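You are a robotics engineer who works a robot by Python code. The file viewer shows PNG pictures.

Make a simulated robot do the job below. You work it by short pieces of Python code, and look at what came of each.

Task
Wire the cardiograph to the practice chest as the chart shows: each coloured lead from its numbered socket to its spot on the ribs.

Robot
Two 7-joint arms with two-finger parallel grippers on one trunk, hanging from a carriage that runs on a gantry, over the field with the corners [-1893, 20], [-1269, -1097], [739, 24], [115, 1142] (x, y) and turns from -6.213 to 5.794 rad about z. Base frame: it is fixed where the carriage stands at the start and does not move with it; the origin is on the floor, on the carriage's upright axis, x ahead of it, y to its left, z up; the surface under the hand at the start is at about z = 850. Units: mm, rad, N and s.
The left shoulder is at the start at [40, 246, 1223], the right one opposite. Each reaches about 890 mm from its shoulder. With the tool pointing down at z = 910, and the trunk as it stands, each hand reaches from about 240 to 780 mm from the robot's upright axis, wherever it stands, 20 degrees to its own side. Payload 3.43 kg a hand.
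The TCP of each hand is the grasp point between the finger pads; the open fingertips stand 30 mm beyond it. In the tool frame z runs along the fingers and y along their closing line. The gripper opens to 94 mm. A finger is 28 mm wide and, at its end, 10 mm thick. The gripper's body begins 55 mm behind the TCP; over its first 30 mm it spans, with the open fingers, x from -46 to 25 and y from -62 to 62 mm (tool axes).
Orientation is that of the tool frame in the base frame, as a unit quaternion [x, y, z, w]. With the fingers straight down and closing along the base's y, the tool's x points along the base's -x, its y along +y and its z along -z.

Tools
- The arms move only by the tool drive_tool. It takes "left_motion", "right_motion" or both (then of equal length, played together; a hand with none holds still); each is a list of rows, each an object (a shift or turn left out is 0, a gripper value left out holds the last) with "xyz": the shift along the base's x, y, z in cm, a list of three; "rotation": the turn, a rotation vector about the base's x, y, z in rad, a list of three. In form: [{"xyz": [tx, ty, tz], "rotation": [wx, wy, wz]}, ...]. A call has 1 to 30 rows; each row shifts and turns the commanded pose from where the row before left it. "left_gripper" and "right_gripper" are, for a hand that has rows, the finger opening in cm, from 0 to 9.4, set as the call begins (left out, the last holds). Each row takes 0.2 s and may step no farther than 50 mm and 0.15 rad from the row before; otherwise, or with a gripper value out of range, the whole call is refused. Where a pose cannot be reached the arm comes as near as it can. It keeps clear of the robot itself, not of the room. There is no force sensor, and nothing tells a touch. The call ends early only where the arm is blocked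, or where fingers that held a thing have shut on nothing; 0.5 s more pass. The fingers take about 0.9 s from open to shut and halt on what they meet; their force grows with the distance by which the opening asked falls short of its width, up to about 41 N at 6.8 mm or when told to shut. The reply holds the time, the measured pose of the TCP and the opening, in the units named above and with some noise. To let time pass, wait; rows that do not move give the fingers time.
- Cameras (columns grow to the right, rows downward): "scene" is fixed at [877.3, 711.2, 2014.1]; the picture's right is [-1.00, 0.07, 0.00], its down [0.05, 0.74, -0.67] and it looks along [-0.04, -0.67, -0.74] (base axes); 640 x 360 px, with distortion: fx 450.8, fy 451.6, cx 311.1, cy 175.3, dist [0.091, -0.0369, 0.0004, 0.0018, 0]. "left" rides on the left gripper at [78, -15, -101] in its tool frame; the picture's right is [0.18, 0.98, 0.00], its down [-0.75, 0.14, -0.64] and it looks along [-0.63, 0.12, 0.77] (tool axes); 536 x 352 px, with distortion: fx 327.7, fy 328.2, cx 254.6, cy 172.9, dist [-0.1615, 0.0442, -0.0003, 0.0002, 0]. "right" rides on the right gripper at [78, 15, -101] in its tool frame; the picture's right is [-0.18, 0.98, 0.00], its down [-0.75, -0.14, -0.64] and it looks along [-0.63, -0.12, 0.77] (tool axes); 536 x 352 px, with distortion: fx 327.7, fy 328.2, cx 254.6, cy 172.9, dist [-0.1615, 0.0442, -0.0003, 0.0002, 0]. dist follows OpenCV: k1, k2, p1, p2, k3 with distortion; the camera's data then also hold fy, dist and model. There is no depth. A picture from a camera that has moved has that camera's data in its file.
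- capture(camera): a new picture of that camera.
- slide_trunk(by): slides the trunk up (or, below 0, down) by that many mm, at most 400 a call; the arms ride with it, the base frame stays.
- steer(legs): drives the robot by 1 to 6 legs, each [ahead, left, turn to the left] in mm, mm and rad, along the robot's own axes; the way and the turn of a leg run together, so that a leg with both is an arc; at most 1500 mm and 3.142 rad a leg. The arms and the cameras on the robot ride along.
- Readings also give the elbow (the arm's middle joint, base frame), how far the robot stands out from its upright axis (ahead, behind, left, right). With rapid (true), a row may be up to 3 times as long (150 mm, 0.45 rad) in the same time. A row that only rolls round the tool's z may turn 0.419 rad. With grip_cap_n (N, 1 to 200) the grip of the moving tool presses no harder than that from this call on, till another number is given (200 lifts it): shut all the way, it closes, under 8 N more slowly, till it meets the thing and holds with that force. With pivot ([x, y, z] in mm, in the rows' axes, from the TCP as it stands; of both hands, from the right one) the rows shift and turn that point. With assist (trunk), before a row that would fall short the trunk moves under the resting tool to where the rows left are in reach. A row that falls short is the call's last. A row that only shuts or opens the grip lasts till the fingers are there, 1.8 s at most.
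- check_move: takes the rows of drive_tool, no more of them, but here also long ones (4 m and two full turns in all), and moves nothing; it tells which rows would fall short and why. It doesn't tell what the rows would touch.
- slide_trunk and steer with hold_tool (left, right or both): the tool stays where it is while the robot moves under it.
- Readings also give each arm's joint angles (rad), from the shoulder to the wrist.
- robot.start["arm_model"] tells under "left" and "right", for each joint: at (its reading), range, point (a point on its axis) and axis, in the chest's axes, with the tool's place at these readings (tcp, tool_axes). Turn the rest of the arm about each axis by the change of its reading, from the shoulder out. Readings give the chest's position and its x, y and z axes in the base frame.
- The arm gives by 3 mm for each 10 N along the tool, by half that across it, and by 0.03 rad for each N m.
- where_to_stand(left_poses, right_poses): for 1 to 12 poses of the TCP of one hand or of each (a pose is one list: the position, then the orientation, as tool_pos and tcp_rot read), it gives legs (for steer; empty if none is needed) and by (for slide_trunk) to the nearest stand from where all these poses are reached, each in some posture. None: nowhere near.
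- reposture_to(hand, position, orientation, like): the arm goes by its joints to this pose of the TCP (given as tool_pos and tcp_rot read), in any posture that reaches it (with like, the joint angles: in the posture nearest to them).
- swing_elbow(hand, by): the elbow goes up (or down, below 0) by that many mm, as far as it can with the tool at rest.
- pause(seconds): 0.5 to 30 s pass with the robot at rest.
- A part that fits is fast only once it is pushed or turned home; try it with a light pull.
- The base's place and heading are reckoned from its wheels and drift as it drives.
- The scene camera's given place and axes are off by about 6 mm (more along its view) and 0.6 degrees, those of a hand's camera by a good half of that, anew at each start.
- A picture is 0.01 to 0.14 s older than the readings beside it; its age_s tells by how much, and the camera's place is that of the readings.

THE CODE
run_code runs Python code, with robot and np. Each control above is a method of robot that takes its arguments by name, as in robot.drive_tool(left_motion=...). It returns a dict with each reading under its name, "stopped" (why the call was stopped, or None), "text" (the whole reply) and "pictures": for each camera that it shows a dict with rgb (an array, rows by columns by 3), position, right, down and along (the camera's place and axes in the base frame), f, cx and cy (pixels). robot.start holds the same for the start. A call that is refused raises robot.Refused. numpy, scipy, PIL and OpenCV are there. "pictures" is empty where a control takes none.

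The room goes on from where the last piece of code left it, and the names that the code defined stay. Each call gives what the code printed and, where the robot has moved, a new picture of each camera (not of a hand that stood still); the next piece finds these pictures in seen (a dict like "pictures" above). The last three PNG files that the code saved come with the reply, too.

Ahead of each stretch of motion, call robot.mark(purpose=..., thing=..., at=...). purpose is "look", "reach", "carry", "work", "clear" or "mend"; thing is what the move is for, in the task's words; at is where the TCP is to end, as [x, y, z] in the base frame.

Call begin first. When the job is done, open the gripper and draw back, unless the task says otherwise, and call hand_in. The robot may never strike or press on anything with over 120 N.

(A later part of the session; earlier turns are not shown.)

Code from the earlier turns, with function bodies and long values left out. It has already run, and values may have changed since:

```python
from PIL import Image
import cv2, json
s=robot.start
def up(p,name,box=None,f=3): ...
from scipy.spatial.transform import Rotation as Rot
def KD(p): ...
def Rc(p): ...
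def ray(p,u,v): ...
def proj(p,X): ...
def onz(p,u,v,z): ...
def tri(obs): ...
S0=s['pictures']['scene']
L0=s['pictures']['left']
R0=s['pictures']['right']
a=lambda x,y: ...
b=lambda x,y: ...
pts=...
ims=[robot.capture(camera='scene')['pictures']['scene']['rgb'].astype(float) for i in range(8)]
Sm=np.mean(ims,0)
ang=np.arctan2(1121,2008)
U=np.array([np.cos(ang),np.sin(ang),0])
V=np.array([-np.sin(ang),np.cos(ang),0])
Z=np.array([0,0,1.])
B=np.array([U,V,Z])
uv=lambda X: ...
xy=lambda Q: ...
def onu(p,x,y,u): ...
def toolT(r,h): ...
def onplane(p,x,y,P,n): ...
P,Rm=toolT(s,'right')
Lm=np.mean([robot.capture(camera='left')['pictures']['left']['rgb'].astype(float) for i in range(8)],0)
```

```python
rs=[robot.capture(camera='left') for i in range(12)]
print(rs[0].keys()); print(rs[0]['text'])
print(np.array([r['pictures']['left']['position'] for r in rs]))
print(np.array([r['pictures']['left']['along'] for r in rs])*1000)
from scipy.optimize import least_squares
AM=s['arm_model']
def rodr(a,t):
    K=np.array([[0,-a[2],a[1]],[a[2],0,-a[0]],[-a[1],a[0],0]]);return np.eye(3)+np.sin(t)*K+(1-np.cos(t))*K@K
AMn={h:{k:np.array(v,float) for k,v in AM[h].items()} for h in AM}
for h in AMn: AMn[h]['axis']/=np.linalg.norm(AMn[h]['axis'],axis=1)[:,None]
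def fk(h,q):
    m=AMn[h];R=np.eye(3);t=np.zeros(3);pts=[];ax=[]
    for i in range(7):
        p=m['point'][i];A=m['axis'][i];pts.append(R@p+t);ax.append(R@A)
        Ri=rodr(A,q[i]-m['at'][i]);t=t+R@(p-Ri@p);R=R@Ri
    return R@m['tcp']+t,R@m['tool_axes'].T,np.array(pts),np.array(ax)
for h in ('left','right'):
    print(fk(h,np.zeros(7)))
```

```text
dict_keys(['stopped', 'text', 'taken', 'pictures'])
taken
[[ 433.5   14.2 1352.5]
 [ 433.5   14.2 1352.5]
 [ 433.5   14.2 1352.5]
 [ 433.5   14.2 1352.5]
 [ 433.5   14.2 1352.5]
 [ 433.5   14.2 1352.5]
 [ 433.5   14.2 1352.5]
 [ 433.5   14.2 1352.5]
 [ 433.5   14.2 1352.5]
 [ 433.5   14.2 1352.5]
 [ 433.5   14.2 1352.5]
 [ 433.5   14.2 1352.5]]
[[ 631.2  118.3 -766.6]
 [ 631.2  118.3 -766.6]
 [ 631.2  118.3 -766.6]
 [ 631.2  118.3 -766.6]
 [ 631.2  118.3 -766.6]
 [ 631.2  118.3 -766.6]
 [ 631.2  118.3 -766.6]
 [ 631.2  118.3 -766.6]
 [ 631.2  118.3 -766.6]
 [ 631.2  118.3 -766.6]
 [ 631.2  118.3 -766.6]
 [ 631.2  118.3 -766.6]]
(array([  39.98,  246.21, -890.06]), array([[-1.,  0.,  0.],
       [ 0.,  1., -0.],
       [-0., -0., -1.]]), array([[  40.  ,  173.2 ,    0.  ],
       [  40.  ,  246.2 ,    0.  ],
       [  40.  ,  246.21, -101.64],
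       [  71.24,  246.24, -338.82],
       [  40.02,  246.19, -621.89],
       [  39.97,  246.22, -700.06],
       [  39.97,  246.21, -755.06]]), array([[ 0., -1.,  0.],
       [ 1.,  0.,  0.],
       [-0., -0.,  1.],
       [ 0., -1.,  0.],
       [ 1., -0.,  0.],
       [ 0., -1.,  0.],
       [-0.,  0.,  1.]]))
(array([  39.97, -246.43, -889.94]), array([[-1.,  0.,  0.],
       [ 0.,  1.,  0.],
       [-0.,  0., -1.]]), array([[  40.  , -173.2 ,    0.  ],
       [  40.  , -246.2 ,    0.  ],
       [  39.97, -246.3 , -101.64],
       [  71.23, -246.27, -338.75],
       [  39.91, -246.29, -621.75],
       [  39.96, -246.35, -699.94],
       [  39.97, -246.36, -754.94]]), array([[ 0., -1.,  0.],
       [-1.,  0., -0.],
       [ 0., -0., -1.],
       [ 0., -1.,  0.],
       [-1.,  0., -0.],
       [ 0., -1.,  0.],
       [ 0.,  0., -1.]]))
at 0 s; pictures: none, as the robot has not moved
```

```python
def adj(p,x):
    q=dict(p);R=Rot.from_rotvec(x[3:6]).as_matrix()
    q['position']=np.array(p['position'])+x[:3]
    for k in('right','down','along'): q[k]=R@np.array(p[k])
    return q
def res(x):
    S=adj(S0,x[:6]);L=adj(L0,x[6:12]);r=[]
    for k,(p,q) in pts.items():
        z=x[13] if k[0]=='c' else x[12]+5.5
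        X=onz(L,*b(*q)[1:],z); r+=list((proj(S,X)[0]-a(*p)[1:])/.5)
    return np.r_[r,x[:3]/6,x[3:6]/.01,x[6:9]/3,x[9:12]/.005,(x[12]-850)/4]
o=least_squares(res,np.r_[np.zeros(12),850,885],x_scale=np.r_[[1,1,1,.001,.001,.001]*2,1,1]);print(o.x*np.r_[[1,1,1,1000,1000,1000]*2,1,1],o.fun)
Sx=o.x[:6].copy();S1=adj(S0,Sx)
a1=lambda x,y:(S1,)+a(x,y)[1:]
for k,q in {'tbl far front':(25,298),'tbl far back':(556,108),'tbl near back':(1512,998),'tbl front':(593,1198),'tbl near':(1290,1198),'card FR bottom':(702,533),'card FL bot':(512,362),'chestFRbot':(873,905),'chartbase':(1180,838)}.items(): print(k,uv(onz(*a1(*q),850)))
PL={}
for k,q in {'yellowL':(145,440),'redL':(217,380),'brownL':(305,329),'purpleL':(250,502),'greenL':(491,455),'blackL':(531,462),
 'green':(1062,938),'black':(1003,1043),'brown':(690,808),'red':(648,860),'purple':(700,1080),'yellow':(552,972)}.items():
    PL[k]=uv(onz(*a1(*q),855.5));print(k,PL[k])
CS=np.array([uv(onz(*a1(*q),o.x[13])) for q in [(838,573),(881,621),(873,663),(865,709),(896,750),(932,792)]]);print(CS)
print([uv(onz(*a1(*q),o.x[13])) for q in [(632,584),(845,484),(1106,753),(873,880)]])
for k,q in {'part top1':(300,0),'part top2':(577,207)}.items():
    for u in (290,300): print(k,uv(onu(S1,*q,u)))
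for u in (310,330,350): print('chart top',uv(onu(*a1(962,192),u)),uv(onu(*a1(1378,516),u)))
```

```text
[ -5.44   3.3    1.32   5.07   8.88  -9.49   1.36  -0.82  -0.74   2.88   0.97  -1.28 850.73 892.56] [-0.17 -0.39  0.15 -0.58  0.04  0.07 -0.54  0.68 -0.8   0.55 -0.73 -0.46  1.04  0.33 -0.04  0.69 -0.73 -0.79 -0.93 -0.88  0.33 -0.02  2.6   0.83  0.07  0.41
 -0.21 -0.38 -0.91  0.55  0.22  0.51  0.89 -0.95  0.45 -0.27 -0.25  0.58  0.19 -0.26  0.18]
tbl far front [  883.38 -1293.56   850.  ]
tbl far back [  283.5  -1291.94   850.  ]
tbl near back [271.45  -2.18 850.  ]
tbl front [ 886.61 -228.99  850.  ]
tbl near [506.62  15.36 850.  ]
card FR bottom [ 501.37 -676.08  850.  ]
card FL bot [ 530.77 -958.55  850.  ]
chestFRbot [ 601.89 -300.35  850.  ]
chartbase [ 372.23 -221.    850.  ]
yellowL [  863.75 -1040.87   855.5 ]
redL [  777.33 -1079.88   855.5 ]
brownL [  677.46 -1101.32   855.5 ]
purpleL [ 817.15 -918.98  855.5 ]
greenL [ 611.36 -855.29  855.5 ]
blackL [ 585.49 -827.97  855.5 ]
green [ 506.51 -203.11  855.5 ]
black [ 595.04 -164.15  855.5 ]
brown [ 670.16 -440.84  855.5 ]
red [ 721.83 -419.71  855.5 ]
purple [ 785.25 -255.32  855.5 ]
yellow [ 828.42 -379.74  855.5 ]
[[ 454.14 -545.71  892.56]
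 [ 455.84 -485.56  892.56]
 [ 487.53 -454.83  892.56]
 [ 520.32 -422.26  892.56]
 [ 524.09 -378.7   892.56]
 [ 525.16 -334.1   892.56]]
[array([ 603.43, -628.35,  892.56]), array([ 387.95, -624.41,  892.56]), array([ 392.58, -290.61,  892.56]), array([ 608.02, -298.22,  892.56])]
part top1 [  290.   -1099.44  1236.41]
part top1 [  300.   -1083.6   1245.91]
part top2 [ 290.      3.13 1239.37]
part top2 [ 300.      5.52 1248.84]
chart top [ 310.   -616.47 1173.95] [ 310.   -209.57 1179.93]
chart top [ 330.   -596.08 1195.  ] [ 330.   -199.35 1200.83]
chart top [ 350.   -575.68 1216.05] [ 350.   -189.13 1221.73]
at 0 s; pictures: none, as the robot has not moved
```

```python
def unit(x): x=np.array(x,float);return x/np.linalg.norm(x)
def Rtool(p,upv,th):
    # p: pin direction, upv: the camera's side (both base frame), th: tilt
    p=unit(p);upv=unit(upv-p*(p@upv))
    z=np.sin(th)*p-np.cos(th)*upv;x=np.cos(th)*p+np.sin(th)*upv
    return np.array([x,np.cross(z,x),z]).T
def Rz(t): return rodr(Z,t)
def ik(h,P,R,st,q0,it=60,marg=0.03,center=0.0):
    # st = x,y,heading,chest z
    Rb=Rz(st[2]);Pl=Rb.T@(P-np.array([st[0],st[1],st[3]]));Rl=Rb.T@R
    rg=AMn[h]['range'];q=np.array(q0,float);mid=rg.mean(1);hw=(rg[:,1]-rg[:,0])/2
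    for i in range(it):
        t,Rt,pt,ax=fk(h,q)
        e=np.r_[(Pl-t)/300,Rot.from_matrix(Rl@Rt.T).as_rotvec()]
        if np.linalg.norm(e)<1e-4 and (center==0 or i>it-15): break
        J=np.r_[np.cross(ax,t-pt).T/300,ax.T]
        Ji=J.T@np.linalg.inv(J@J.T+1e-4*np.eye(6))
        d=Ji@e
        if center and i<it-15: d+=-(np.eye(7)-Ji@J)@(((q-mid)/hw)**7/hw)*center
        d*=min(1,.4/(np.abs(d).max()+1e-12))
        q=np.clip(q+d,rg[:,0]+marg,rg[:,1]-marg)
    t,Rt,pt,ax=fk(h,q)
    err=np.linalg.norm(np.r_[(Pl-t)/300,Rot.from_matrix(Rl@Rt.T).as_rotvec()])
    return q,err,pt@Rb.T+np.array([st[0],st[1],st[3]])
th=np.radians(50)
def pose(c,p,upv,th=th):
    R=Rtool(xy(p),xy(upv),th);return xy(c)-R@np.array([-8,0,28]),R
posesA={k:pose(PL[k],[-.15,-1,0],Z) for k in PL if k[-1]=='L'}
posesA.update({'s1':pose([540,-927,885],[-1,-.1,0],Z),'s6':pose([517,-708,885],[-1,-.1,0],Z)})
posesB={k:pose(PL[k],[0,1,0],Z) for k in PL if k[-1]!='L'}
posesB.update({'c%d'%(i+1):pose(CS[i]+[0,0,14],-Z,[0,1,0]) for i in (0,3,5)})
rng=np.random.default_rng(0)
def stand(u,v,hd,z): c=xy([u,v,0]);return np.array([c[0],c[1],ang+np.radians(hd),z])
def test(h,st,poses,seeds):
    rg=AMn[h]['range']
    for k,(P,R) in poses.items():
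        best=None
        for q0 in seeds:
            q,e,pt=ik(h,P,R,st,q0,it=70,center=.3)
            m=np.minimum(q-rg[:,0],rg[:,1]-q).min()
            sc=m-100*e
            if best is None or sc>best[0]: best=(sc,q,e,pt,m)
        print('%8s'%k,'err %.3f m %.2f'%(best[2],best[4]),best[1],'elb',uv(best[3][3]).round())
sd=[np.array(s['left_joint angles']),np.array([0,.5,0,1.2,0,0,0]),np.array([0.5,1.2,-1,1.2,0,0,0]),np.array([0.5,1.2,1,1.2,0,0,0]),np.array([-.15,2.4,-.5,2,-1.3,.86,-2.4])]
for st in [(650,-330,-90,1300),(650,-330,-120,1300),(650,-150,-110,1250)]:
    print(st);test('left',stand(*st),posesA,sd)
for st in [(650,50,-90,1300),(500,50,-90,1350),(650,-150,-110,1250)]:
    print(st);test('left',stand(*st),posesB,sd)
```

```text
(650, -330, -90, 1300)
 yellowL err 0.000 m 1.06 [ 0.98  0.66 -1.42  1.31 -0.26 -0.54 -1.63] elb [1079. -611. 1144.]
    redL err 0.000 m 0.80 [ 1.04  0.4  -1.44  1.07 -0.28 -0.56 -1.61] elb [ 999. -652. 1139.]
  brownL err 0.000 m 0.49 [ 1.08  0.09 -1.46  0.74 -0.27 -0.54 -1.61] elb [ 895. -672. 1142.]
 purpleL err 0.000 m 0.75 [ 0.78  0.8  -1.37  1.76 -0.1  -0.85 -1.72] elb [1117. -556. 1120.]
  greenL err 0.000 m 0.74 [ 0.79  0.34 -1.57  1.68  0.24 -1.22 -1.9 ] elb [ 978. -604. 1067.]
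  blackL err 0.000 m 0.67 [ 0.78  0.27 -1.64  1.68  0.43 -1.28 -2.02] elb [ 956. -603. 1059.]
      s1 err 0.000 m 0.59 [ 1.26  0.19 -1.75  1.02 -0.49  0.37 -2.12] elb [ 929. -691. 1192.]
      s6 err 0.000 m 0.69 [ 0.95  0.45 -1.54  1.82 -0.55 -0.28 -2.13] elb [1016. -629. 1115.]
(650, -330, -120, 1300)
 yellowL err 0.000 m 0.76 [-0.29  0.9   0.03  1.75 -0.22 -0.67 -1.97] elb [1089. -594. 1090.]
    redL err 0.000 m 0.89 [ 0.07  0.83 -0.27  1.62 -0.19 -0.79 -1.99] elb [1033. -650. 1069.]
  brownL err 0.000 m 1.05 [ 0.87  0.94 -1.34  1.46 -0.26 -0.82 -1.33] elb [ 975. -769. 1161.]
 purpleL err 0.000 m 0.42 [ 0.86  1.42 -1.86  2.09  0.41 -0.93 -1.54] elb [1101. -701. 1240.]
  greenL err 0.000 m 0.51 [ 0.93  0.81 -1.94  2.01  0.86 -1.44 -1.89] elb [ 938. -771. 1138.]
  blackL err 0.000 m 0.47 [ 1.    0.76 -1.93  2.04  0.34 -1.54 -1.39] elb [ 917. -783. 1147.]
      s1 err 0.000 m 0.88 [ 1.01  1.01 -1.48  1.64 -0.41  0.09 -2.06] elb [ 990. -775. 1193.]
      s6 err 0.000 m 0.33 [ 0.09  0.83 -0.68  2.18 -0.58 -0.52 -2.32] elb [1026. -647. 1061.]
(650, -150, -110, 1250)
 yellowL err 0.000 m 0.83 [ 1.13  0.8  -1.42  0.86 -0.37 -0.25 -1.52] elb [ 994. -570. 1145.]
    redL err 0.000 m 0.29 [ 1.29  0.38 -1.89  0.33 -0.33  0.   -1.18] elb [ 854. -596. 1149.]
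  brownL err 0.105 m 0.03 [ 1.19  0.11 -0.2   0.06 -0.01 -0.39 -2.86] elb [ 784. -587. 1154.]
 purpleL err 0.000 m 1.00 [ 0.42  0.82 -0.49  1.52 -0.4  -0.76 -1.91] elb [1048. -470. 1040.]
  greenL err 0.000 m 0.97 [ 0.96  0.64 -1.3   1.53 -0.44 -1.04 -1.31] elb [ 953. -560. 1091.]
  blackL err 0.000 m 0.88 [ 0.94  0.6  -1.29  1.57 -0.45 -1.13 -1.29] elb [ 939. -558. 1081.]
      s1 err 0.000 m 0.37 [ 1.37  0.26 -2.01  0.4  -0.28  0.88 -1.88] elb [ 814. -598. 1169.]
      s6 err 0.000 m 0.85 [ 1.11  0.78 -1.44  1.67 -0.57 -0.01 -2.01] elb [ 991. -568. 1138.]
(650, 50, -90, 1300)
   green err 0.136 m 0.03 [ 1.36 -0.37 -2.2   0.91 -1.18  1.02  2.94] elb [ 750. -286. 1217.]
   black err 0.008 m 0.03 [ 1.25 -0.05 -1.9   1.37 -1.33  0.61  2.97] elb [ 849. -306. 1184.]
   brown err 0.055 m 0.03 [ 1.08 -0.33  0.13  0.09  0.   -1.98  0.35] elb [ 789. -288. 1176.]
     red err 0.159 m 0.03 [ 1.07 -0.19  0.39  0.06 -0.67 -1.98  0.94] elb [ 843. -298. 1166.]
  purple err 0.000 m 0.23 [ 1.51  0.23 -2.26  1.45 -1.23  0.83  2.65] elb [ 950. -323. 1258.]
  yellow err 0.386 m 0.03 [ 1.26 -0.34  2.54  0.56 -1.43  1.98  1.76] elb [ 799. -292. 1177.]
      c1 err 0.000 m 0.12 [ 0.92 -0.28 -1.25  0.96 -0.41 -1.26  1.65] elb [ 775. -248. 1114.]
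      c4 err 0.000 m 0.41 [ 0.7   0.03 -1.43  1.63  0.21 -1.6   1.23] elb [ 875. -212. 1043.]
      c6 err 0.000 m 0.25 [ 0.73  0.06 -1.63  1.81  0.18 -1.76  1.45] elb [ 885. -217. 1046.]
(500, 50, -90, 1350)
   green err 0.000 m 0.20 [ 1.28 -0.01 -2.11  1.26 -1.24  0.71  2.8 ] elb [ 715. -309. 1237.]
   black err 0.000 m 0.17 [ 1.27  0.27 -2.09  1.58 -1.22  0.54  2.83] elb [ 812. -304. 1236.]
   brown err 0.087 m 0.03 [ 0.92 -0.11  0.03  0.27 -0.   -1.98  0.12] elb [ 709. -277. 1171.]
     red err 0.060 m 0.03 [ 1.    0.03  0.26  0.06 -0.65 -1.98  0.66] elb [ 763. -291. 1193.]
  purple err 0.000 m 0.15 [ 1.44  0.42 -2.41  1.32 -1.29  0.76  2.29] elb [ 866. -302. 1284.]
  yellow err 0.251 m 0.03 [ 1.04 -0.01  2.54  0.18 -1.19  1.98  1.83] elb [ 759. -269. 1155.]
      c1 err 0.000 m 0.53 [ 1.01  0.13 -1.48  1.32 -0.77 -1.1   2.19] elb [ 760. -280. 1172.]
      c4 err 0.000 m 0.61 [ 0.73  0.41 -1.35  1.85 -0.79 -1.4   2.16] elb [ 855. -211. 1115.]
      c6 err 0.000 m 0.43 [ 0.87  0.46 -1.93  2.06  0.55 -1.58  1.34] elb [ 870. -225. 1137.]
(650, -150, -110, 1250)
   green err 0.410 m 0.03 [-0.44 -0.37 -0.7   1.95  0.23 -1.98  0.86] elb [ 772. -121.  961.]
   black err 0.429 m 0.03 [-0.66 -0.22 -0.71  2.22  0.21 -1.98  0.82] elb [840. -69. 978.]
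   brown err 0.061 m 0.03 [ 1.28  0.63 -1.74  1.78 -1.37  0.57  2.97] elb [ 935. -594. 1162.]
     red err 0.066 m 0.03 [ 1.3   0.78 -1.8   1.94 -1.32  0.54  2.97] elb [ 984. -582. 1173.]
  purple err 0.285 m 0.03 [ 0.9   0.99 -1.64  2.41 -1.29  0.15  2.97] elb [1062. -518. 1117.]
  yellow err 0.000 m 0.07 [ 1.43  1.06 -2.06  2.16 -1.25  0.47  2.93] elb [1069. -543. 1209.]
      c1 err 0.000 m 0.03 [ 0.74  0.12 -1.41  1.86  0.13 -1.97  1.55] elb [ 797. -493. 1002.]
      c4 err 0.253 m 0.03 [-0.62 -0.37 -1.1   2.05  1.44 -0.17 -0.82] elb [785. -64. 994.]
      c6 err 0.145 m 0.03 [-0.87 -0.37 -1.27  2.03  1.44  0.03 -0.66] elb [ 804.   -6. 1047.]
at 0 s; pictures: none, as the robot has not moved
```

```python
import time
allp={k:v for k,v in {**posesA,**posesB}.items() if k in('yellowL','brownL','blackL','s1','s6','green','black','brown','yellow','purple','c1','c6')}
def score(st,poses,h='left'):
    rg=AMn[h]['range'];out=[]
    for k,(P,R) in poses.items():
        best=-9
        for q0 in (np.array([0,.5,0,1.2,0,0,0]),np.array([.5,.5,-1.3,1.2,0,0,0])):
            q,e,pt=ik(h,P,R,st,q0,it=40,center=.4)
            best=max(best,np.minimum(q-rg[:,0],rg[:,1]-q).min()-3*e)
            if best>.5:break
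        out.append(best)
    return np.array(out)
t0=time.time();print(list(allp))
for z in (1400,1480):
  for hd in (-90,-120,-150,-180):
    for v in (-330,-230):
        st=(650,v,hd,z);print(st,score(stand(*st),allp))
print(time.time()-t0)
```

```text
['yellowL', 'brownL', 'blackL', 's1', 's6', 'green', 'black', 'brown', 'purple', 'yellow', 'c1', 'c6']
(650, -330, -90, 1400) [ 0.87  0.07  0.56  0.4   0.61  0.17  0.22 -0.92 -0.04 -0.92 -0.4   0.19]
(650, -230, -90, 1400) [-0.25 -0.74  0.47 -0.65  0.6   0.06  0.04 -1.07 -0.74 -1.36 -0.32  0.17]
(650, -330, -120, 1400) [ 1.04  1.12  0.48  0.72  0.59 -0.25  0.12 -0.5   0.05  0.22 -0.54 -0.59]
(650, -230, -120, 1400) [ 1.03  0.41  0.89  0.66  0.74  0.05  0.19 -1.    0.04  0.23 -0.23 -0.12]
(650, -330, -150, 1400) [ 0.74  0.84  0.42  0.81  0.41 -1.76  0.29  0.1   0.06  0.34 -0.75 -1.47]
(650, -230, -150, 1400) [ 0.95  1.1   0.6   1.03  0.54 -0.41 -0.98  0.13  0.27  0.35 -0.35 -0.76]
(650, -330, -180, 1400) [ 0.47  0.85  0.36  0.15  0.22  0.48  0.36 -0.31 -0.54 -1.02 -1.2  -2.09]
(650, -230, -180, 1400) [ 0.62  0.84  0.58  0.15  0.14  0.33  0.17 -0.51 -0.86 -0.93 -0.64 -1.36]
(650, -330, -90, 1480) [ 0.33 -0.66  0.45 -0.21  0.56  0.09  0.28 -0.11  0.16 -0.17 -0.23  0.15]
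(650, -230, -90, 1480) [-0.37 -1.12  0.28 -1.09  0.49 -0.11  0.2  -0.19 -0.04 -0.48  0.06  0.17]
(650, -330, -120, 1480) [ 1.11  0.71  0.54  0.66  0.67 -0.29  0.11  0.05 -0.    0.25 -0.2  -0.83]
(650, -230, -120, 1480) [ 0.55 -0.07  0.87  0.16  0.68 -0.83 -0.22 -0.22  0.13  0.25  0.08 -0.09]
(650, -330, -150, 1480) [ 0.79  1.04  0.33  0.92  0.57  0.21  0.29  0.33  0.21  0.4  -0.34 -1.56]
(650, -230, -150, 1480) [ 0.73  0.68  0.68  1.02  0.76 -1.97  0.27  0.33  0.37  0.53  0.06 -0.61]
(650, -330, -180, 1480) [ 0.63  0.91  0.46  0.33  0.4   0.45  0.37 -0.02  0.08 -0.21 -0.61 -1.96]
(650, -230, -180, 1480) [ 0.46  0.7   0.59  0.33  0.39  0.34  0.24 -0.05 -0.06 -0.1   0.04 -1.1 ]
5.107502698898315
at 0 s; pictures: none, as the robot has not moved
```

```python
pB={k:allp[k] for k in('green','black','brown','yellow','purple','c1','c6')}
pA={k:allp[k] for k in('yellowL','brownL','blackL','s1','s6')}
t0=time.time();out=[]
for i in range(260):
    h='left' if i%2 else 'right'
    hd=rng.uniform(-180,180) if h=='right' else rng.uniform(-200,-30)
    sh=np.array([rng.uniform(500,900),rng.uniform(-600,-100)])
    c=sh-(Rz(np.radians(hd))@[40,246 if h=='left' else -246,0])[:2]
    c=[min(c[0],650),max(c[1],-332)]
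    st=(round(c[0]),round(c[1]),round(hd),round(rng.uniform(1450,1620)))
    sc=score(stand(*st),pB,h);out.append((sc.min(),h,st,sc))
    if time.time()-t0>80:break
out.sort(key=lambda x:-x[0])
for o_ in out[:14]: print(o_[1:],score(stand(*o_[2]),pA,'left'))
```

```text
('left', (363, -332, -77, 1597), array([0.47, 0.56, 0.39, 0.44, 0.44, 0.69, 0.49])) [-1.28 -1.33  0.45 -0.93  0.3 ]
('left', (380, -332, -68, 1597), array([0.41, 0.47, 0.37, 0.42, 0.37, 0.67, 0.58])) [-1.5  -1.65 -0.15 -1.34  0.15]
('right', (455, -332, 93, 1584), array([0.36, 0.44, 0.34, 0.4 , 0.5 , 0.56, 0.41])) [-4.82 -3.   -1.24 -2.74 -2.17]
('right', (318, -332, 77, 1605), array([0.57, 0.67, 0.53, 0.39, 0.76, 0.51, 0.34])) [-8.11 -6.34 -4.35 -5.66 -4.81]
('right', (310, -332, 80, 1574), array([0.52, 0.64, 0.41, 0.56, 0.68, 0.49, 0.34])) [-7.92 -6.1  -4.26 -5.38 -4.69]
('left', (533, 85, -156, 1488), array([0.32, 0.44, 0.49, 0.56, 0.63, 0.51, 0.39])) [-2.79 -2.3   0.13 -2.22  0.15]
('right', (342, -332, 99, 1551), array([0.37, 0.45, 0.32, 0.37, 0.35, 0.6 , 0.47])) [-5.45 -3.67 -2.07 -3.31 -3.  ]
('left', (348, -332, -106, 1606), array([0.44, 0.51, 0.37, 0.56, 0.57, 0.46, 0.31])) [-0.85 -0.6   0.88 -0.5   0.55]
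('right', (344, -332, 75, 1577), array([0.48, 0.58, 0.45, 0.6 , 0.77, 0.41, 0.31])) [-7.98 -6.2  -4.15 -5.47 -4.64]
('right', (465, -218, 87, 1546), array([0.31, 0.37, 0.31, 0.33, 0.35, 0.64, 0.37])) [-5.54 -4.07 -1.67 -3.61 -2.39]
('left', (340, -286, -87, 1585), array([0.4 , 0.45, 0.29, 0.46, 0.43, 0.67, 0.44])) [-1.28 -1.25  0.58 -0.88  0.38]
('left', (377, -332, -56, 1581), array([0.29, 0.32, 0.31, 0.39, 0.29, 0.68, 0.74])) [-1.87 -2.17 -0.03 -2.04 -0.19]
('left', (299, -332, -113, 1600), array([0.5 , 0.52, 0.45, 0.37, 0.56, 0.42, 0.29])) [-1.09 -0.54  0.88 -0.09  0.63]
('left', (477, -332, -77, 1593), array([0.35, 0.49, 0.36, 0.27, 0.39, 0.43, 0.43])) [-0.95 -1.28  0.23 -0.92  0.4 ]
at 0 s; pictures: none, as the robot has not moved
```

```python
def leg(s0,s1):
    t=s1[2]-s0[2];d=(Rz(-s0[2])@np.r_[s1[:2]-s0[:2],0])[:2]
    if abs(t)>1e-6: d=np.linalg.solve(np.array([[np.sin(t),-(1-np.cos(t))],[1-np.cos(t),np.sin(t)]])/t,d)
    return [float(d[0]),float(d[1]),float(t)]
stA=stand(640,-290,-128,1400)
print(score(stA,posesA))
mid=stand(300,300,-60,1400)
legs=[leg(np.zeros(4),mid),leg(mid,stA)];print(legs)
robot.mark(purpose='reach',thing='black lead, cardiograph-end plug',at=[float(x) for x in xy(PL['blackL']+[0,20,25])])
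r=robot.slide_trunk(by=177);print(r['text'])
L1=robot.capture(camera='left')['pictures']['left'];r1=r
r=robot.steer(legs=legs);print(r['text'])
```

```text
[1.08 1.23 1.1  0.76 0.6  0.47 0.87 0.58]
[[3.098435657504828, 429.4136849510143, -0.5380295308163396], [599.4105390943013, 403.60175244908527, -1.1868238913561442]]
time_s: 2.6
left_tool_pos: [510.6, 27.9, 1426.1]
left_tcp_rot: [0.0, 1.0, -0.001, -0.001]
left_width: 93.9
left_joint angles: [2.443, -0.026, -2.136, 1.199, -1.461, 1.007, 2.587]
left_elbow: [272.5, 213.6, 1646.0]
right_tool_pos: [382.6, -328.7, 1398.9]
right_tcp_rot: [0.001, 1.0, 0.0, -0.001]
right_width: 93.8
right_joint angles: [-0.147, 2.431, 0.52, 2.03, -1.325, 0.86, 2.445]
right_elbow: [106.3, -454.2, 1662.4]
trunk travel left (down, up): [-553.0, 228.0]
robot x, y, heading: [-1.0, -3.2, 0.001]
stands out: [564.0, 94.0, 314.0, 538.0]
chest position: [0.3, -1.1, 1400.8]
chest axes: [[1.0, 0.0, -0.0001], [0.0, 1.0, 0.0], [0.0001, 0.0, 1.0]]
time_s: 8.8
left_tool_pos: [645.5, -453.3, 1427.3]
left_tcp_rot: [0.761, 0.649, 0.0, 0.0]
left_width: 93.9
left_joint angles: [2.445, -0.028, -2.138, 1.197, -1.463, 1.009, 2.585]
left_elbow: [864.1, -244.6, 1647.9]
right_tool_pos: [312.7, -269.2, 1399.2]
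right_tcp_rot: [0.761, 0.648, -0.001, -0.001]
right_width: 93.8
right_joint angles: [-0.147, 2.433, 0.52, 2.026, -1.326, 0.862, 2.443]
right_elbow: [232.7, 25.9, 1658.5]
trunk travel left (down, up): [-553.0, 228.0]
robot x, y, heading: [698.3, 58.4, -1.731]
stands out: [564.0, 94.0, 314.0, 538.0]
chest position: [697.4, 56.7, 1399.9]
chest axes: [[-0.1587, -0.9873, -0.0001], [0.9873, -0.1587, -0.0001], [0.0001, -0.0001, 1.0]]
cut short: leg 2
at 9 s; pictures: scene, right, left
```

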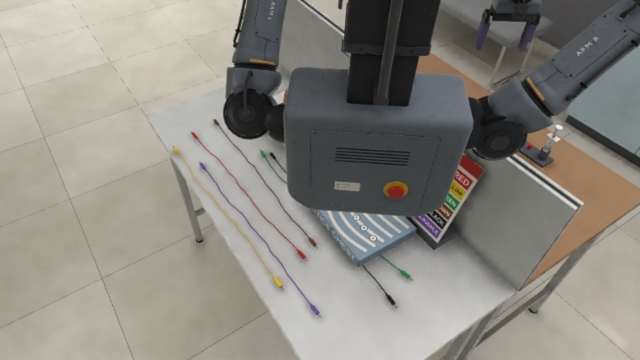

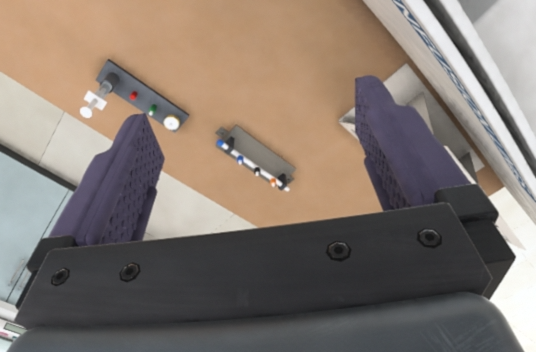

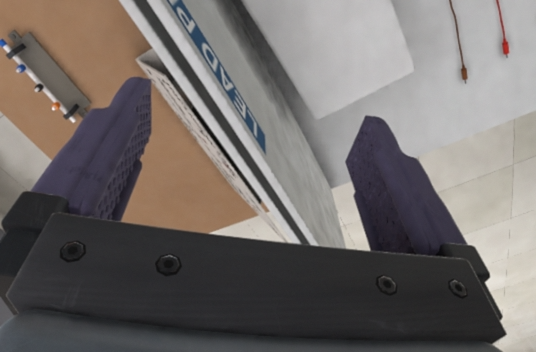

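```python
L2=seen['left'];r2=r
def stnow(r): 
    A=np.array(r['chest axes']);c=r['chest position'];return np.array([c[0],c[1],np.arctan2(A[0,1],A[0,0]),c[2]])
for rr,L in((s,L0),(r1,L1),(r2,L2)):
    P,Rm=toolT(rr,'left');print('cam in tool',Rm.T@(L['position']-P),(Rc(L)@Rm).round(4).tolist())
st=stnow(r)
c7=lambda x,y:(S1,240+(x+.5)/7-.5,70+(y+.5)/7-.5)
pd=unit(uv(onz(*c7(211,576),855.5)-onz(*c7(252,627),855.5)));print(pd)
print(unit(uv(onz(*c7(142,558),855.5)-onz(*c7(182,620),855.5))))
Ro=Rtool(xy(pd),Z,th)
Po=xy([660,-640,1200])-Ro@[78,-15,-101];print(uv(Po))
for q0 in ([0.9,.8,-1.5,1.8,0,-1,-1.5],[0,.8,-.3,1.8,0,-1,-2],[1.4,.8,-2,1.8,0,-1,-1.5]):
    q,e,pt=ik('left',Po,Ro,st,q0,it=50,center=.3);print(q,e,uv(pt[3]),uv(pt[4]))
test('left',st,posesA,[np.array([0.9,.8,-1.5,1.8,0,-1,-1.5])])
```

```text
cam in tool [  77.8   -14.9  -101.97] [[0.1846, 0.9828, -0.0017], [-0.7534, 0.1404, -0.6424], [-0.6312, 0.1198, 0.7664]]
cam in tool [  77.91  -14.61 -102.52] [[0.1857, 0.9826, -0.0024], [-0.7529, 0.1407, -0.6429], [-0.6314, 0.1211, 0.7659]]
cam in tool [  77.79  -14.46 -101.9 ] [[0.1838, 0.983, -0.0018], [-0.7537, 0.1397, -0.6422], [-0.6311, 0.1193, 0.7665]]
[-0.02 -1.    0.  ]
[-0.1 -1.   0. ]
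[ 644.47 -666.94 1075.33]
[ 0.89  0.97 -1.85  2.48 -0.04 -1.98 -0.9 ] 0.09887112309333973 [ 911.01 -764.66 1257.42] [ 694.94 -592.2  1189.02]
[ 0.68  0.99 -1.61  2.48 -0.18 -1.98 -0.89] 0.10048180783394703 [ 931.51 -743.75 1234.88] [ 694.8  -592.17 1189.08]
[ 0.8   0.98 -1.74  2.48 -0.1  -1.98 -0.9 ] 0.0993296608463842 [ 920.72 -755.65 1247.28] [ 694.89 -592.2  1189.05]
 yellowL err 0.000 m 1.01 [ 0.54  1.3  -1.56  1.4   0.26 -0.48 -1.25] elb [1017. -720. 1298.]
    redL err 0.000 m 1.08 [ 0.65  1.14 -1.48  1.29  0.1  -0.53 -1.27] elb [ 971. -740. 1266.]
  brownL err 0.000 m 1.11 [ 0.74  0.93 -1.43  1.15 -0.02 -0.6  -1.3 ] elb [ 906. -755. 1236.]
 purpleL err 0.000 m 0.76 [ 0.44  1.32 -1.65  1.75  0.57 -0.77 -1.44] elb [1028. -709. 1297.]
  greenL err 0.000 m 0.75 [ 0.65  0.9  -1.75  1.76  0.69 -1.21 -1.65] elb [ 913. -734. 1209.]
  blackL err 0.000 m 0.67 [ 0.72  0.8  -1.88  1.75  0.79 -1.3  -1.68] elb [ 880. -741. 1202.]
      s1 err 0.000 m 0.91 [ 0.91  1.04 -1.65  1.37 -0.1   0.26 -2.07] elb [ 926. -767. 1276.]
      s6 err 0.000 m 0.57 [ 0.71  1.09 -1.74  1.94  0.16 -0.27 -2.21] elb [ 957. -743. 1256.]
at 9 s; pictures: none, as the robot has not moved
```

```python
Ro=Rtool(xy(pd),Z,np.radians(32))
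Po=xy([690,-790,1190])-Ro@[78,-15,-101];print(uv(Po))
q,e,pt=ik('left',Po,Ro,st,[0.9,.8,-1.5,1.8,0,-1,-1.5],it=50,center=.3);print(q,e,uv(pt[3]),uv(pt[4]))
qa=np.array(r['left_joint angles'])
for f in np.linspace(0,1,9):
    t,Rt,p_,_=fk('left',qa+(q-qa)*f);W=lambda x:uv(Rz(st[2])@x+st[[0,1,3]]);print(W(t).round(),W(p_[3]).round())
assert e<1e-3
fl=lambda x:[float(y) for y in x]
r=robot.reposture_to(hand='left',position=fl(Po),orientation=fl(Rot.from_matrix(Ro).as_quat()),like=fl(q));print(r['text'])
LOG=[]
def snap(r,name,n=6):
    ps=[robot.capture(camera='left')['pictures']['left'] for i in range(n)]
    p=dict(ps[-1]);p['rgb']=np.mean([x['rgb'].astype(float) for x in ps],0);p['r']={k:v for k,v in r.items() if k!='pictures'};p['name']=name
    p['cmd']=(CP.copy(),CR.copy());p['allpos']=np.array([x['position'] for x in ps]);LOG.append(p);return p
CP,CR=Po.copy(),Ro.copy()
p=snap(r,'obs1');print(p['allpos'],Po);up(p,'a.png',None,3)
```

```text
[ 675.25 -777.08 1063.01]
[-0.32  0.14  0.21  2.44 -0.66 -1.69 -1.96] 2.3908126479291292e-08 [ 894.98 -448.97 1072.76] [ 749.33 -657.75 1200.44]
[ 343. -709. 1427.] [ 635. -632. 1648.]
[ 298. -632. 1292.] [ 596. -687. 1563.]
[ 264. -524. 1228.] [ 578. -720. 1462.]
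[ 236. -445. 1241.] [ 583. -728. 1355.]
[ 214. -452. 1289.] [ 611. -710. 1250.]
[ 223. -550. 1304.] [ 661. -669. 1160.]
[ 298. -684. 1245.] [ 730. -606. 1095.]
[ 458. -775. 1139.] [ 810. -530. 1064.]
[ 675. -777. 1063.] [ 895. -449. 1073.]
time_s: 15.6
left_tool_pos: [969.3, -348.5, 1062.6]
left_tcp_rot: [0.822, -0.496, 0.239, 0.144]
left_width: 93.9
left_joint angles: [-0.328, 0.164, 0.201, 2.445, -0.654, -1.684, -1.948]
left_elbow: [1008.1, 44.2, 1076.1]
right_tool_pos: [312.7, -269.5, 1399.3]
right_tcp_rot: [0.761, 0.648, -0.001, -0.001]
right_width: 93.8
right_joint angles: [-0.147, 2.433, 0.52, 2.026, -1.326, 0.862, 2.443]
right_elbow: [232.7, 25.9, 1658.5]
trunk travel left (down, up): [-553.0, 228.0]
robot x, y, heading: [698.4, 58.1, -1.731]
stands out: [438.0, 113.0, 393.0, 538.0]
chest position: [697.5, 56.3, 1399.7]
chest axes: [[-0.1589, -0.9873, 0.0], [0.9873, -0.1589, -0.0001], [0.0001, 0.0, 1.0]]
[[ 987.1 -352.3 1189.9]
 [ 987.1 -352.3 1189.9]
 [ 987.1 -352.3 1189.9]
 [ 987.1 -352.3 1189.9]
 [ 987.1 -352.3 1189.9]
 [ 987.1 -352.3 1189.9]] [ 968.38 -349.36 1063.01]
at 16 s; pictures: scene, left, a.png
```

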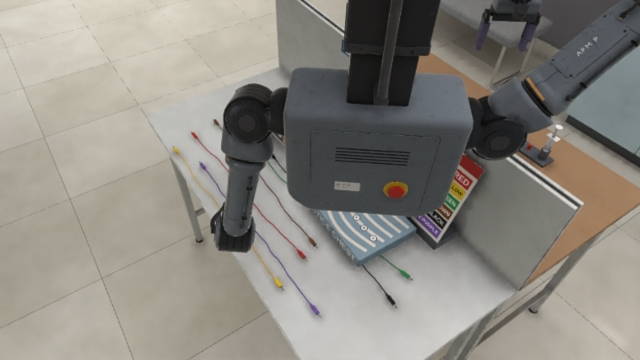

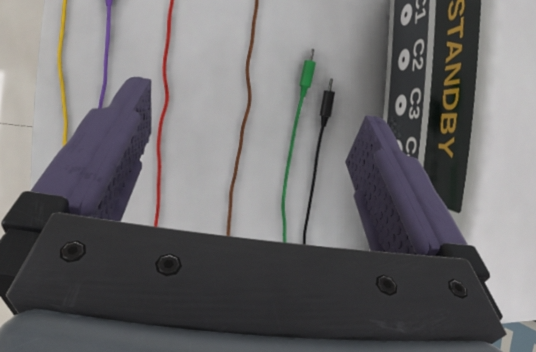

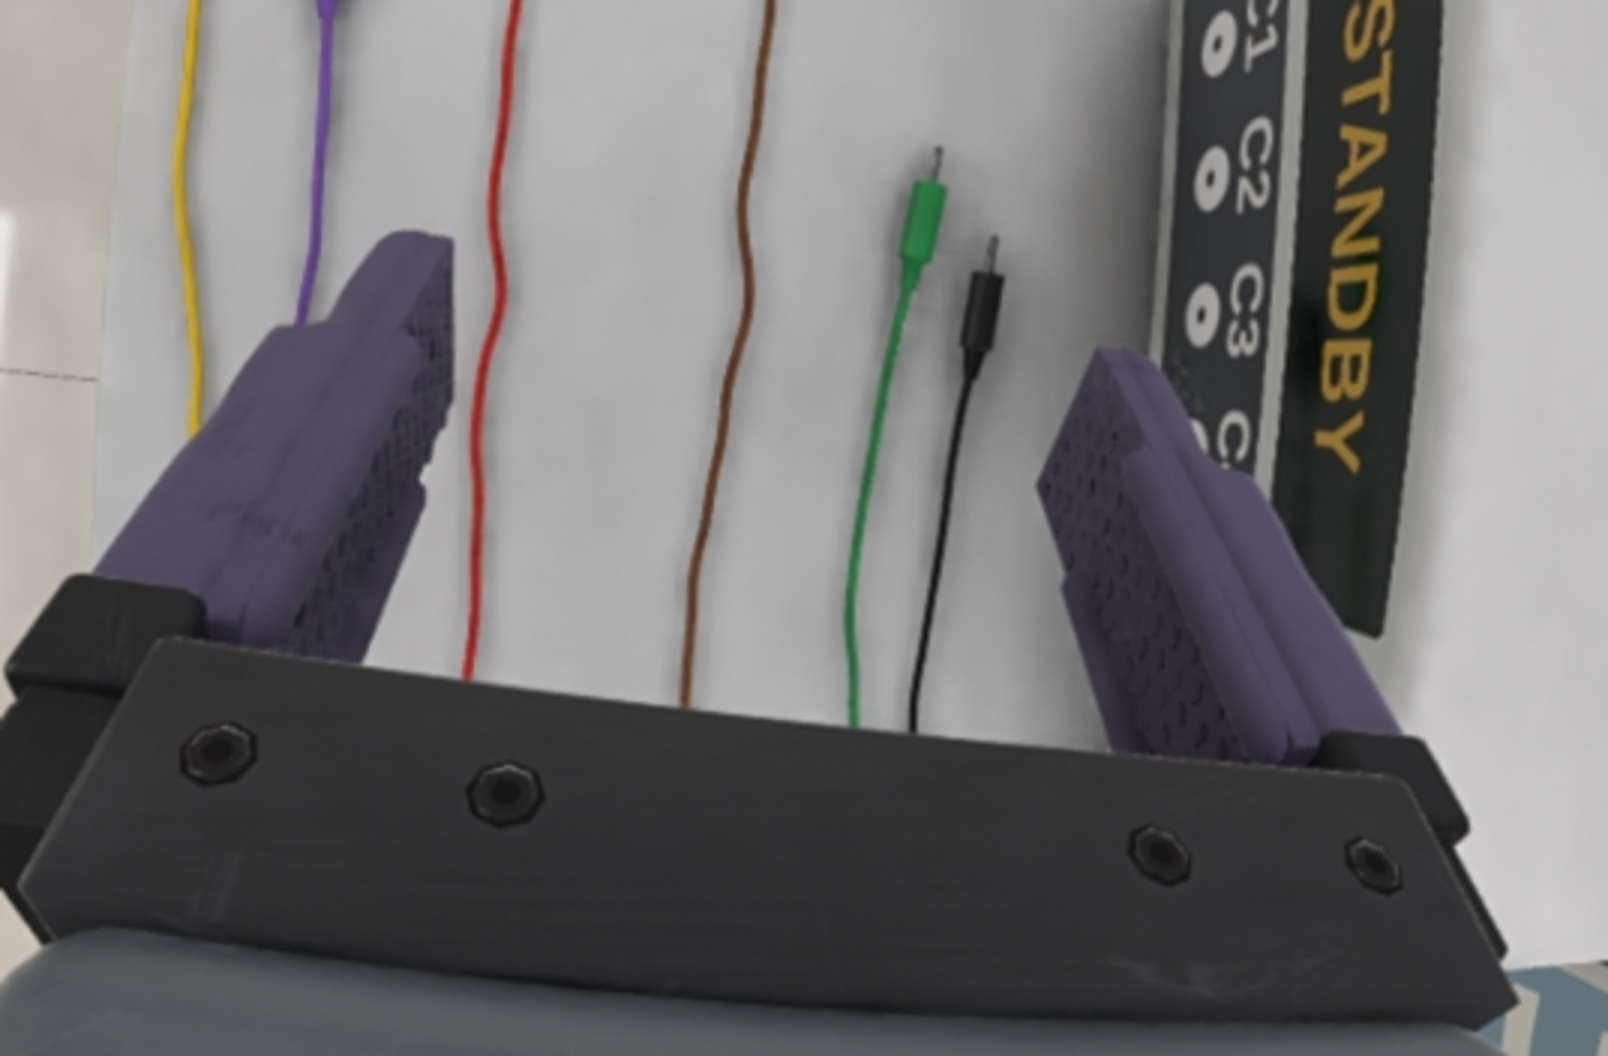

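```python
d=np.abs(seen['scene']['rgb'].astype(float)-Sm).mean(2)
up(np.clip(d*4,0,255),'b.png',None,2)
def crop(p,name,cx,cy,w=60,h=60,f=12,g=.7,marks=None):
    x0,y0=int(cx-w/2),int(cy-h/2)
    im=Image.fromarray((255*(np.clip(p['rgb'],0,255)/255)**g).astype(np.uint8)).crop((x0,y0,x0+w,y0+h)).resize((w*f,h*f),Image.BICUBIC)
    A=np.array(im)
    for x in range((x0//10+1)*10,x0+w,10):
        X=int((x-x0+.5)*f);cv2.line(A,(X,0),(X,10),(255,0,0),1);cv2.putText(A,str(x),(X-14,24),0,.45,(255,0,0),1)
    for y in range((y0//10+1)*10,y0+h,10):
        Y=int((y-y0+.5)*f);cv2.line(A,(0,Y),(10,Y),(255,0,0),1);cv2.putText(A,str(y),(12,Y+4),0,.45,(255,0,0),1)
    if marks is not None:
        for m in marks: cv2.circle(A,(int((m[0]-x0+.5)*f),int((m[1]-y0+.5)*f)),2,(255,0,255),-1)
    Image.fromarray(A).save(name);print(name,'origin',x0,y0,'f',f)
t3=lambda p,x,y:(p,(x+.5)/3-.5,(y+.5)/3-.5)
for k,q in {'btip':(994,236),'bsh':(988,274),'brear':(977,347),'btail':(972,378),'gtip':(939,147),'gsh':(931,184),'grear':(915,259)}.items(): print(k,uv(onz(*t3(p,*q),855.5)))
crop(p,'a.png',320,90,70,90,12)
```

```text
btip [ 584.7  -853.16  855.5 ]
bsh [ 584.93 -839.85  855.5 ]
brear [ 585.09 -814.32  855.5 ]
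btail [ 585.24 -803.43  855.5 ]
gtip [ 608.42 -880.02  855.5 ]
gsh [ 609.46 -867.    855.5 ]
grear [ 611.43 -840.78  855.5 ]
a.png origin 285 45 f 12
at 16 s; pictures: b.png, a.png
```

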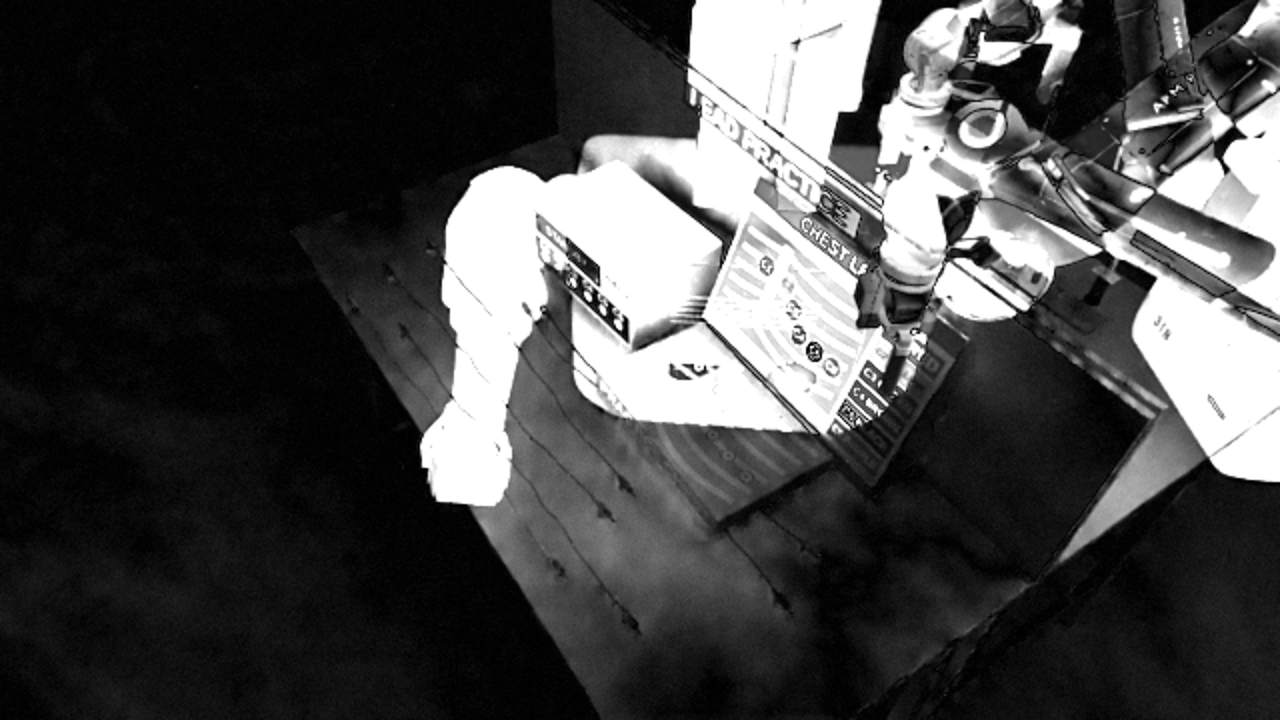

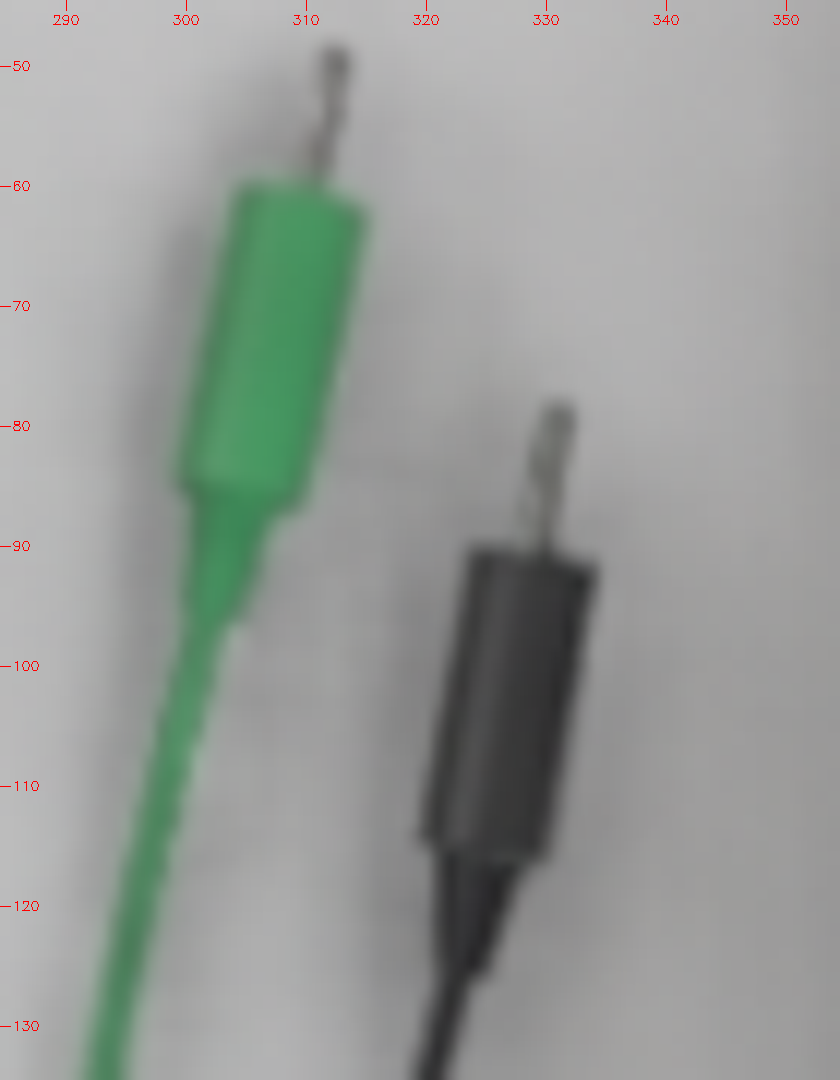

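```python
from scipy.special import comb
def plan(P1,R1,via=(),vmax=40,wmax=.13,rs=(0,1),P0=None,R0_=None,nmin=2):
    # Bezier from the commanded pose by the control points via; the turn runs over the share rs of the way
    P0=CP if P0 is None else P0;Ra=CR if R0_ is None else R0_
    C=np.array([P0,*via,P1]);n=len(C)-1;t=np.linspace(0,1,400)
    X=sum(comb(n,i)*(t**i*(1-t)**(n-i))[:,None]*C[i] for i in range(n+1))
    rv=Rot.from_matrix(R1@Ra.T).as_rotvec()
    g=np.clip((t-rs[0])/(rs[1]-rs[0]),0,1)
    if rs!=(0,1): g=g*g*(3-2*g)
    c=np.r_[0,np.cumsum(np.maximum(np.linalg.norm(np.diff(X,axis=0),axis=1)/vmax,np.diff(g)*np.linalg.norm(rv)/wmax)+1e-9)]
    N=max(nmin,int(np.ceil(c[-1]+1.2)))
    w=np.ones(N)
    if N>2: w[0]=.5;w[-1]=.35
    elif N==2: w[-1]=.6
    ti=np.interp(np.cumsum(w)/w.sum()*c[-1],c,t)
    return [(np.array([np.interp(x,t,X[:,k]) for k in range(3)]),Rot.from_rotvec(rv*np.interp(x,t,g)).as_matrix()@Ra) for x in ti]
def torows(ps):
    rows=[];P,R=CP,CR
    for P1,R1 in ps:
        rows.append({'xyz':fl((P1-P)/10),'rotation':fl(Rot.from_matrix(R1@R.T).as_rotvec())});P,R=P1,R1
    return rows
def report(r):
    P,R=toolT(r,'left')
    print('t',r['time_s'],'stop',r['stopped'],'tcp',uv(P),'err',uv(P-CP),'rot err mrad',uv(Rot.from_matrix(R@CR.T).as_rotvec())*1000,'w',r['left_width'],'q',r['left_joint angles'],'elb',uv(r['left_elbow']).round(),'chest',r['chest position'])
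    ex=[l for l in r['text'].split('\n') if l.split(':')[0] not in s]
    if ex: print(ex)
def run(ps,grip=None,**kw):
    global CP,CR,r
    if grip is not None: kw['left_gripper']=grip/10
    r=robot.drive_tool(left_motion=torows(ps),**kw)
    CP,CR=ps[-1][0].copy(),ps[-1][1].copy();report(r);return r
LOW=np.array([-14,0,30.])
def grasp_pose(sh,pdir,th,back,zc):
    # lower pad corner 'back' mm behind the plug's shoulder, at height zc
    pdir=unit([pdir[0],pdir[1],0]);R=Rtool(pdir,Z,th);c=np.array(sh)-pdir*back;c[2]=zc
    return c-R@LOW,R
Pg,Rg=grasp_pose(xy([584.9,-839.9,855.5]),xy([-.01,-1,0]),th,20,851)
ps=plan(Pg+Z*60,Rg)
print(robot.check_move(left_motion=torows(ps))['text'])
run(ps,26)
p=snap(r,'black60');up(p,'a.png',None,3)
```

```text
every row is in reach
t 17.4 stop None tcp [ 584.85 -805.69  941.2 ] err [-0.39  0.23  0.19] rot err mrad [-0.41  5.    4.73] w 26.2 q [0.679, 0.813, -1.379, 1.908, -0.923, -1.58, -0.325] elb [ 880. -745. 1208.] chest [697.6, 56.3, 1400.3]
["left joints allow a turn about the tool's z of: [2.967, -5.061]"]
at 17 s; pictures: scene, left, a.png
```

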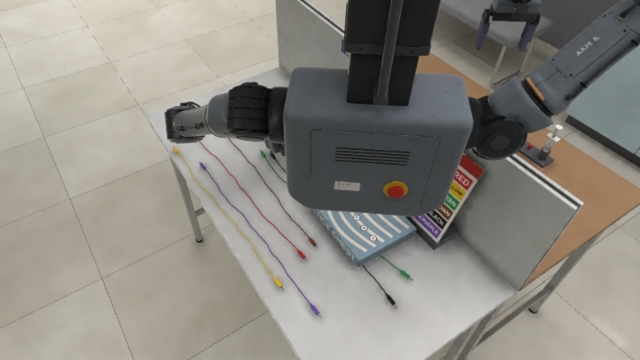

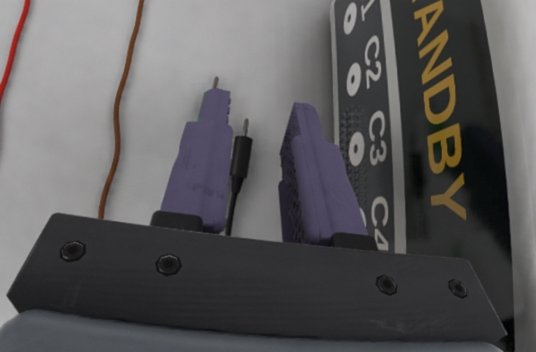

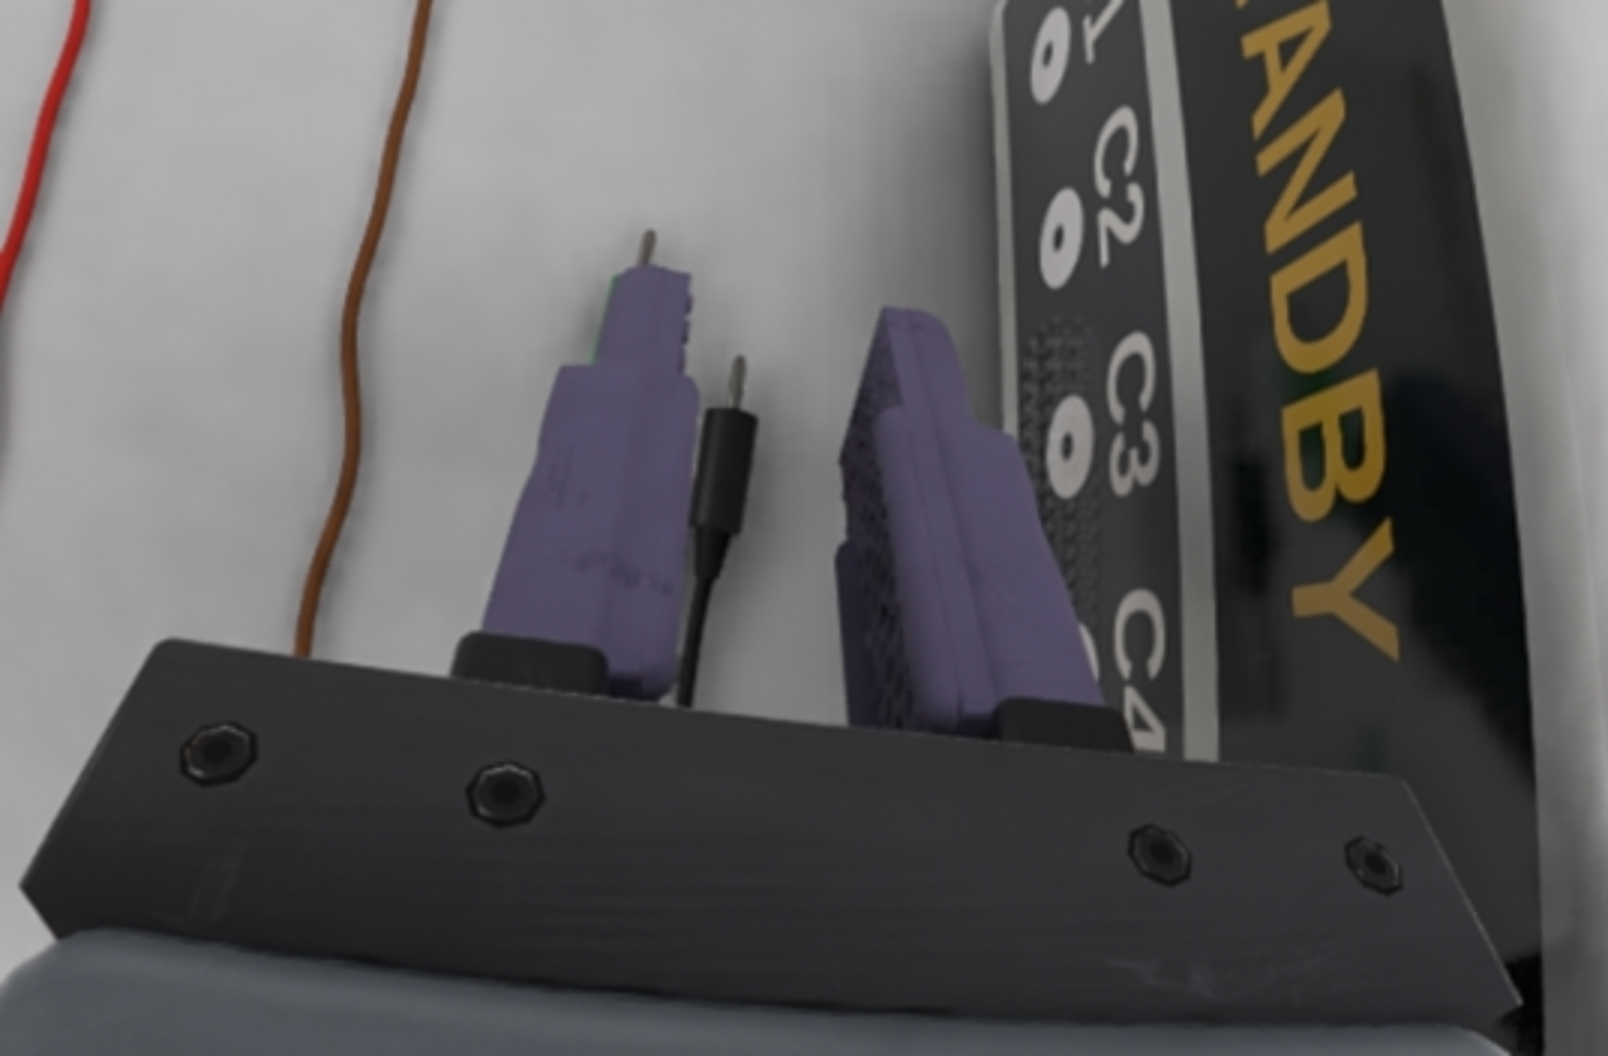

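```python
pr=robot.capture(camera='right')['pictures']['right'];print(pr['position'],pr['along'],r['right_tool_pos'])
print(seen.keys())
for p_ in LOG:
    P,Rm=toolT(p_['r'],'left');print('cam in tool',Rm.T@(p_['position']-P),(Rc(p_)@Rm).round(4).tolist())
crop(p,'a.png',255,130,110,120,10)
crop(LOG[0],'b.png',358,138,50,70,12)
crop(LOG[0],'c.png',145,105,50,70,12)
```

```text
[ 341.1 -197.1 1500. ] [-0.22 -0.6  -0.77] [312.9, -269.5, 1399.2]
dict_keys(['scene', 'right', 'left'])
cam in tool [  78.07  -14.02 -101.21] [[0.1852, 0.9826, 0.0], [-0.7511, 0.1416, -0.6448], [-0.6335, 0.1194, 0.7643]]
cam in tool [  77.4   -14.44 -101.89] [[0.1818, 0.9833, -0.0023], [-0.7544, 0.1381, -0.6418], [-0.6308, 0.1184, 0.7669]]
a.png origin 200 70 f 10
b.png origin 333 103 f 12
c.png origin 120 70 f 12
at 17 s; pictures: a.png, b.png, c.png
```

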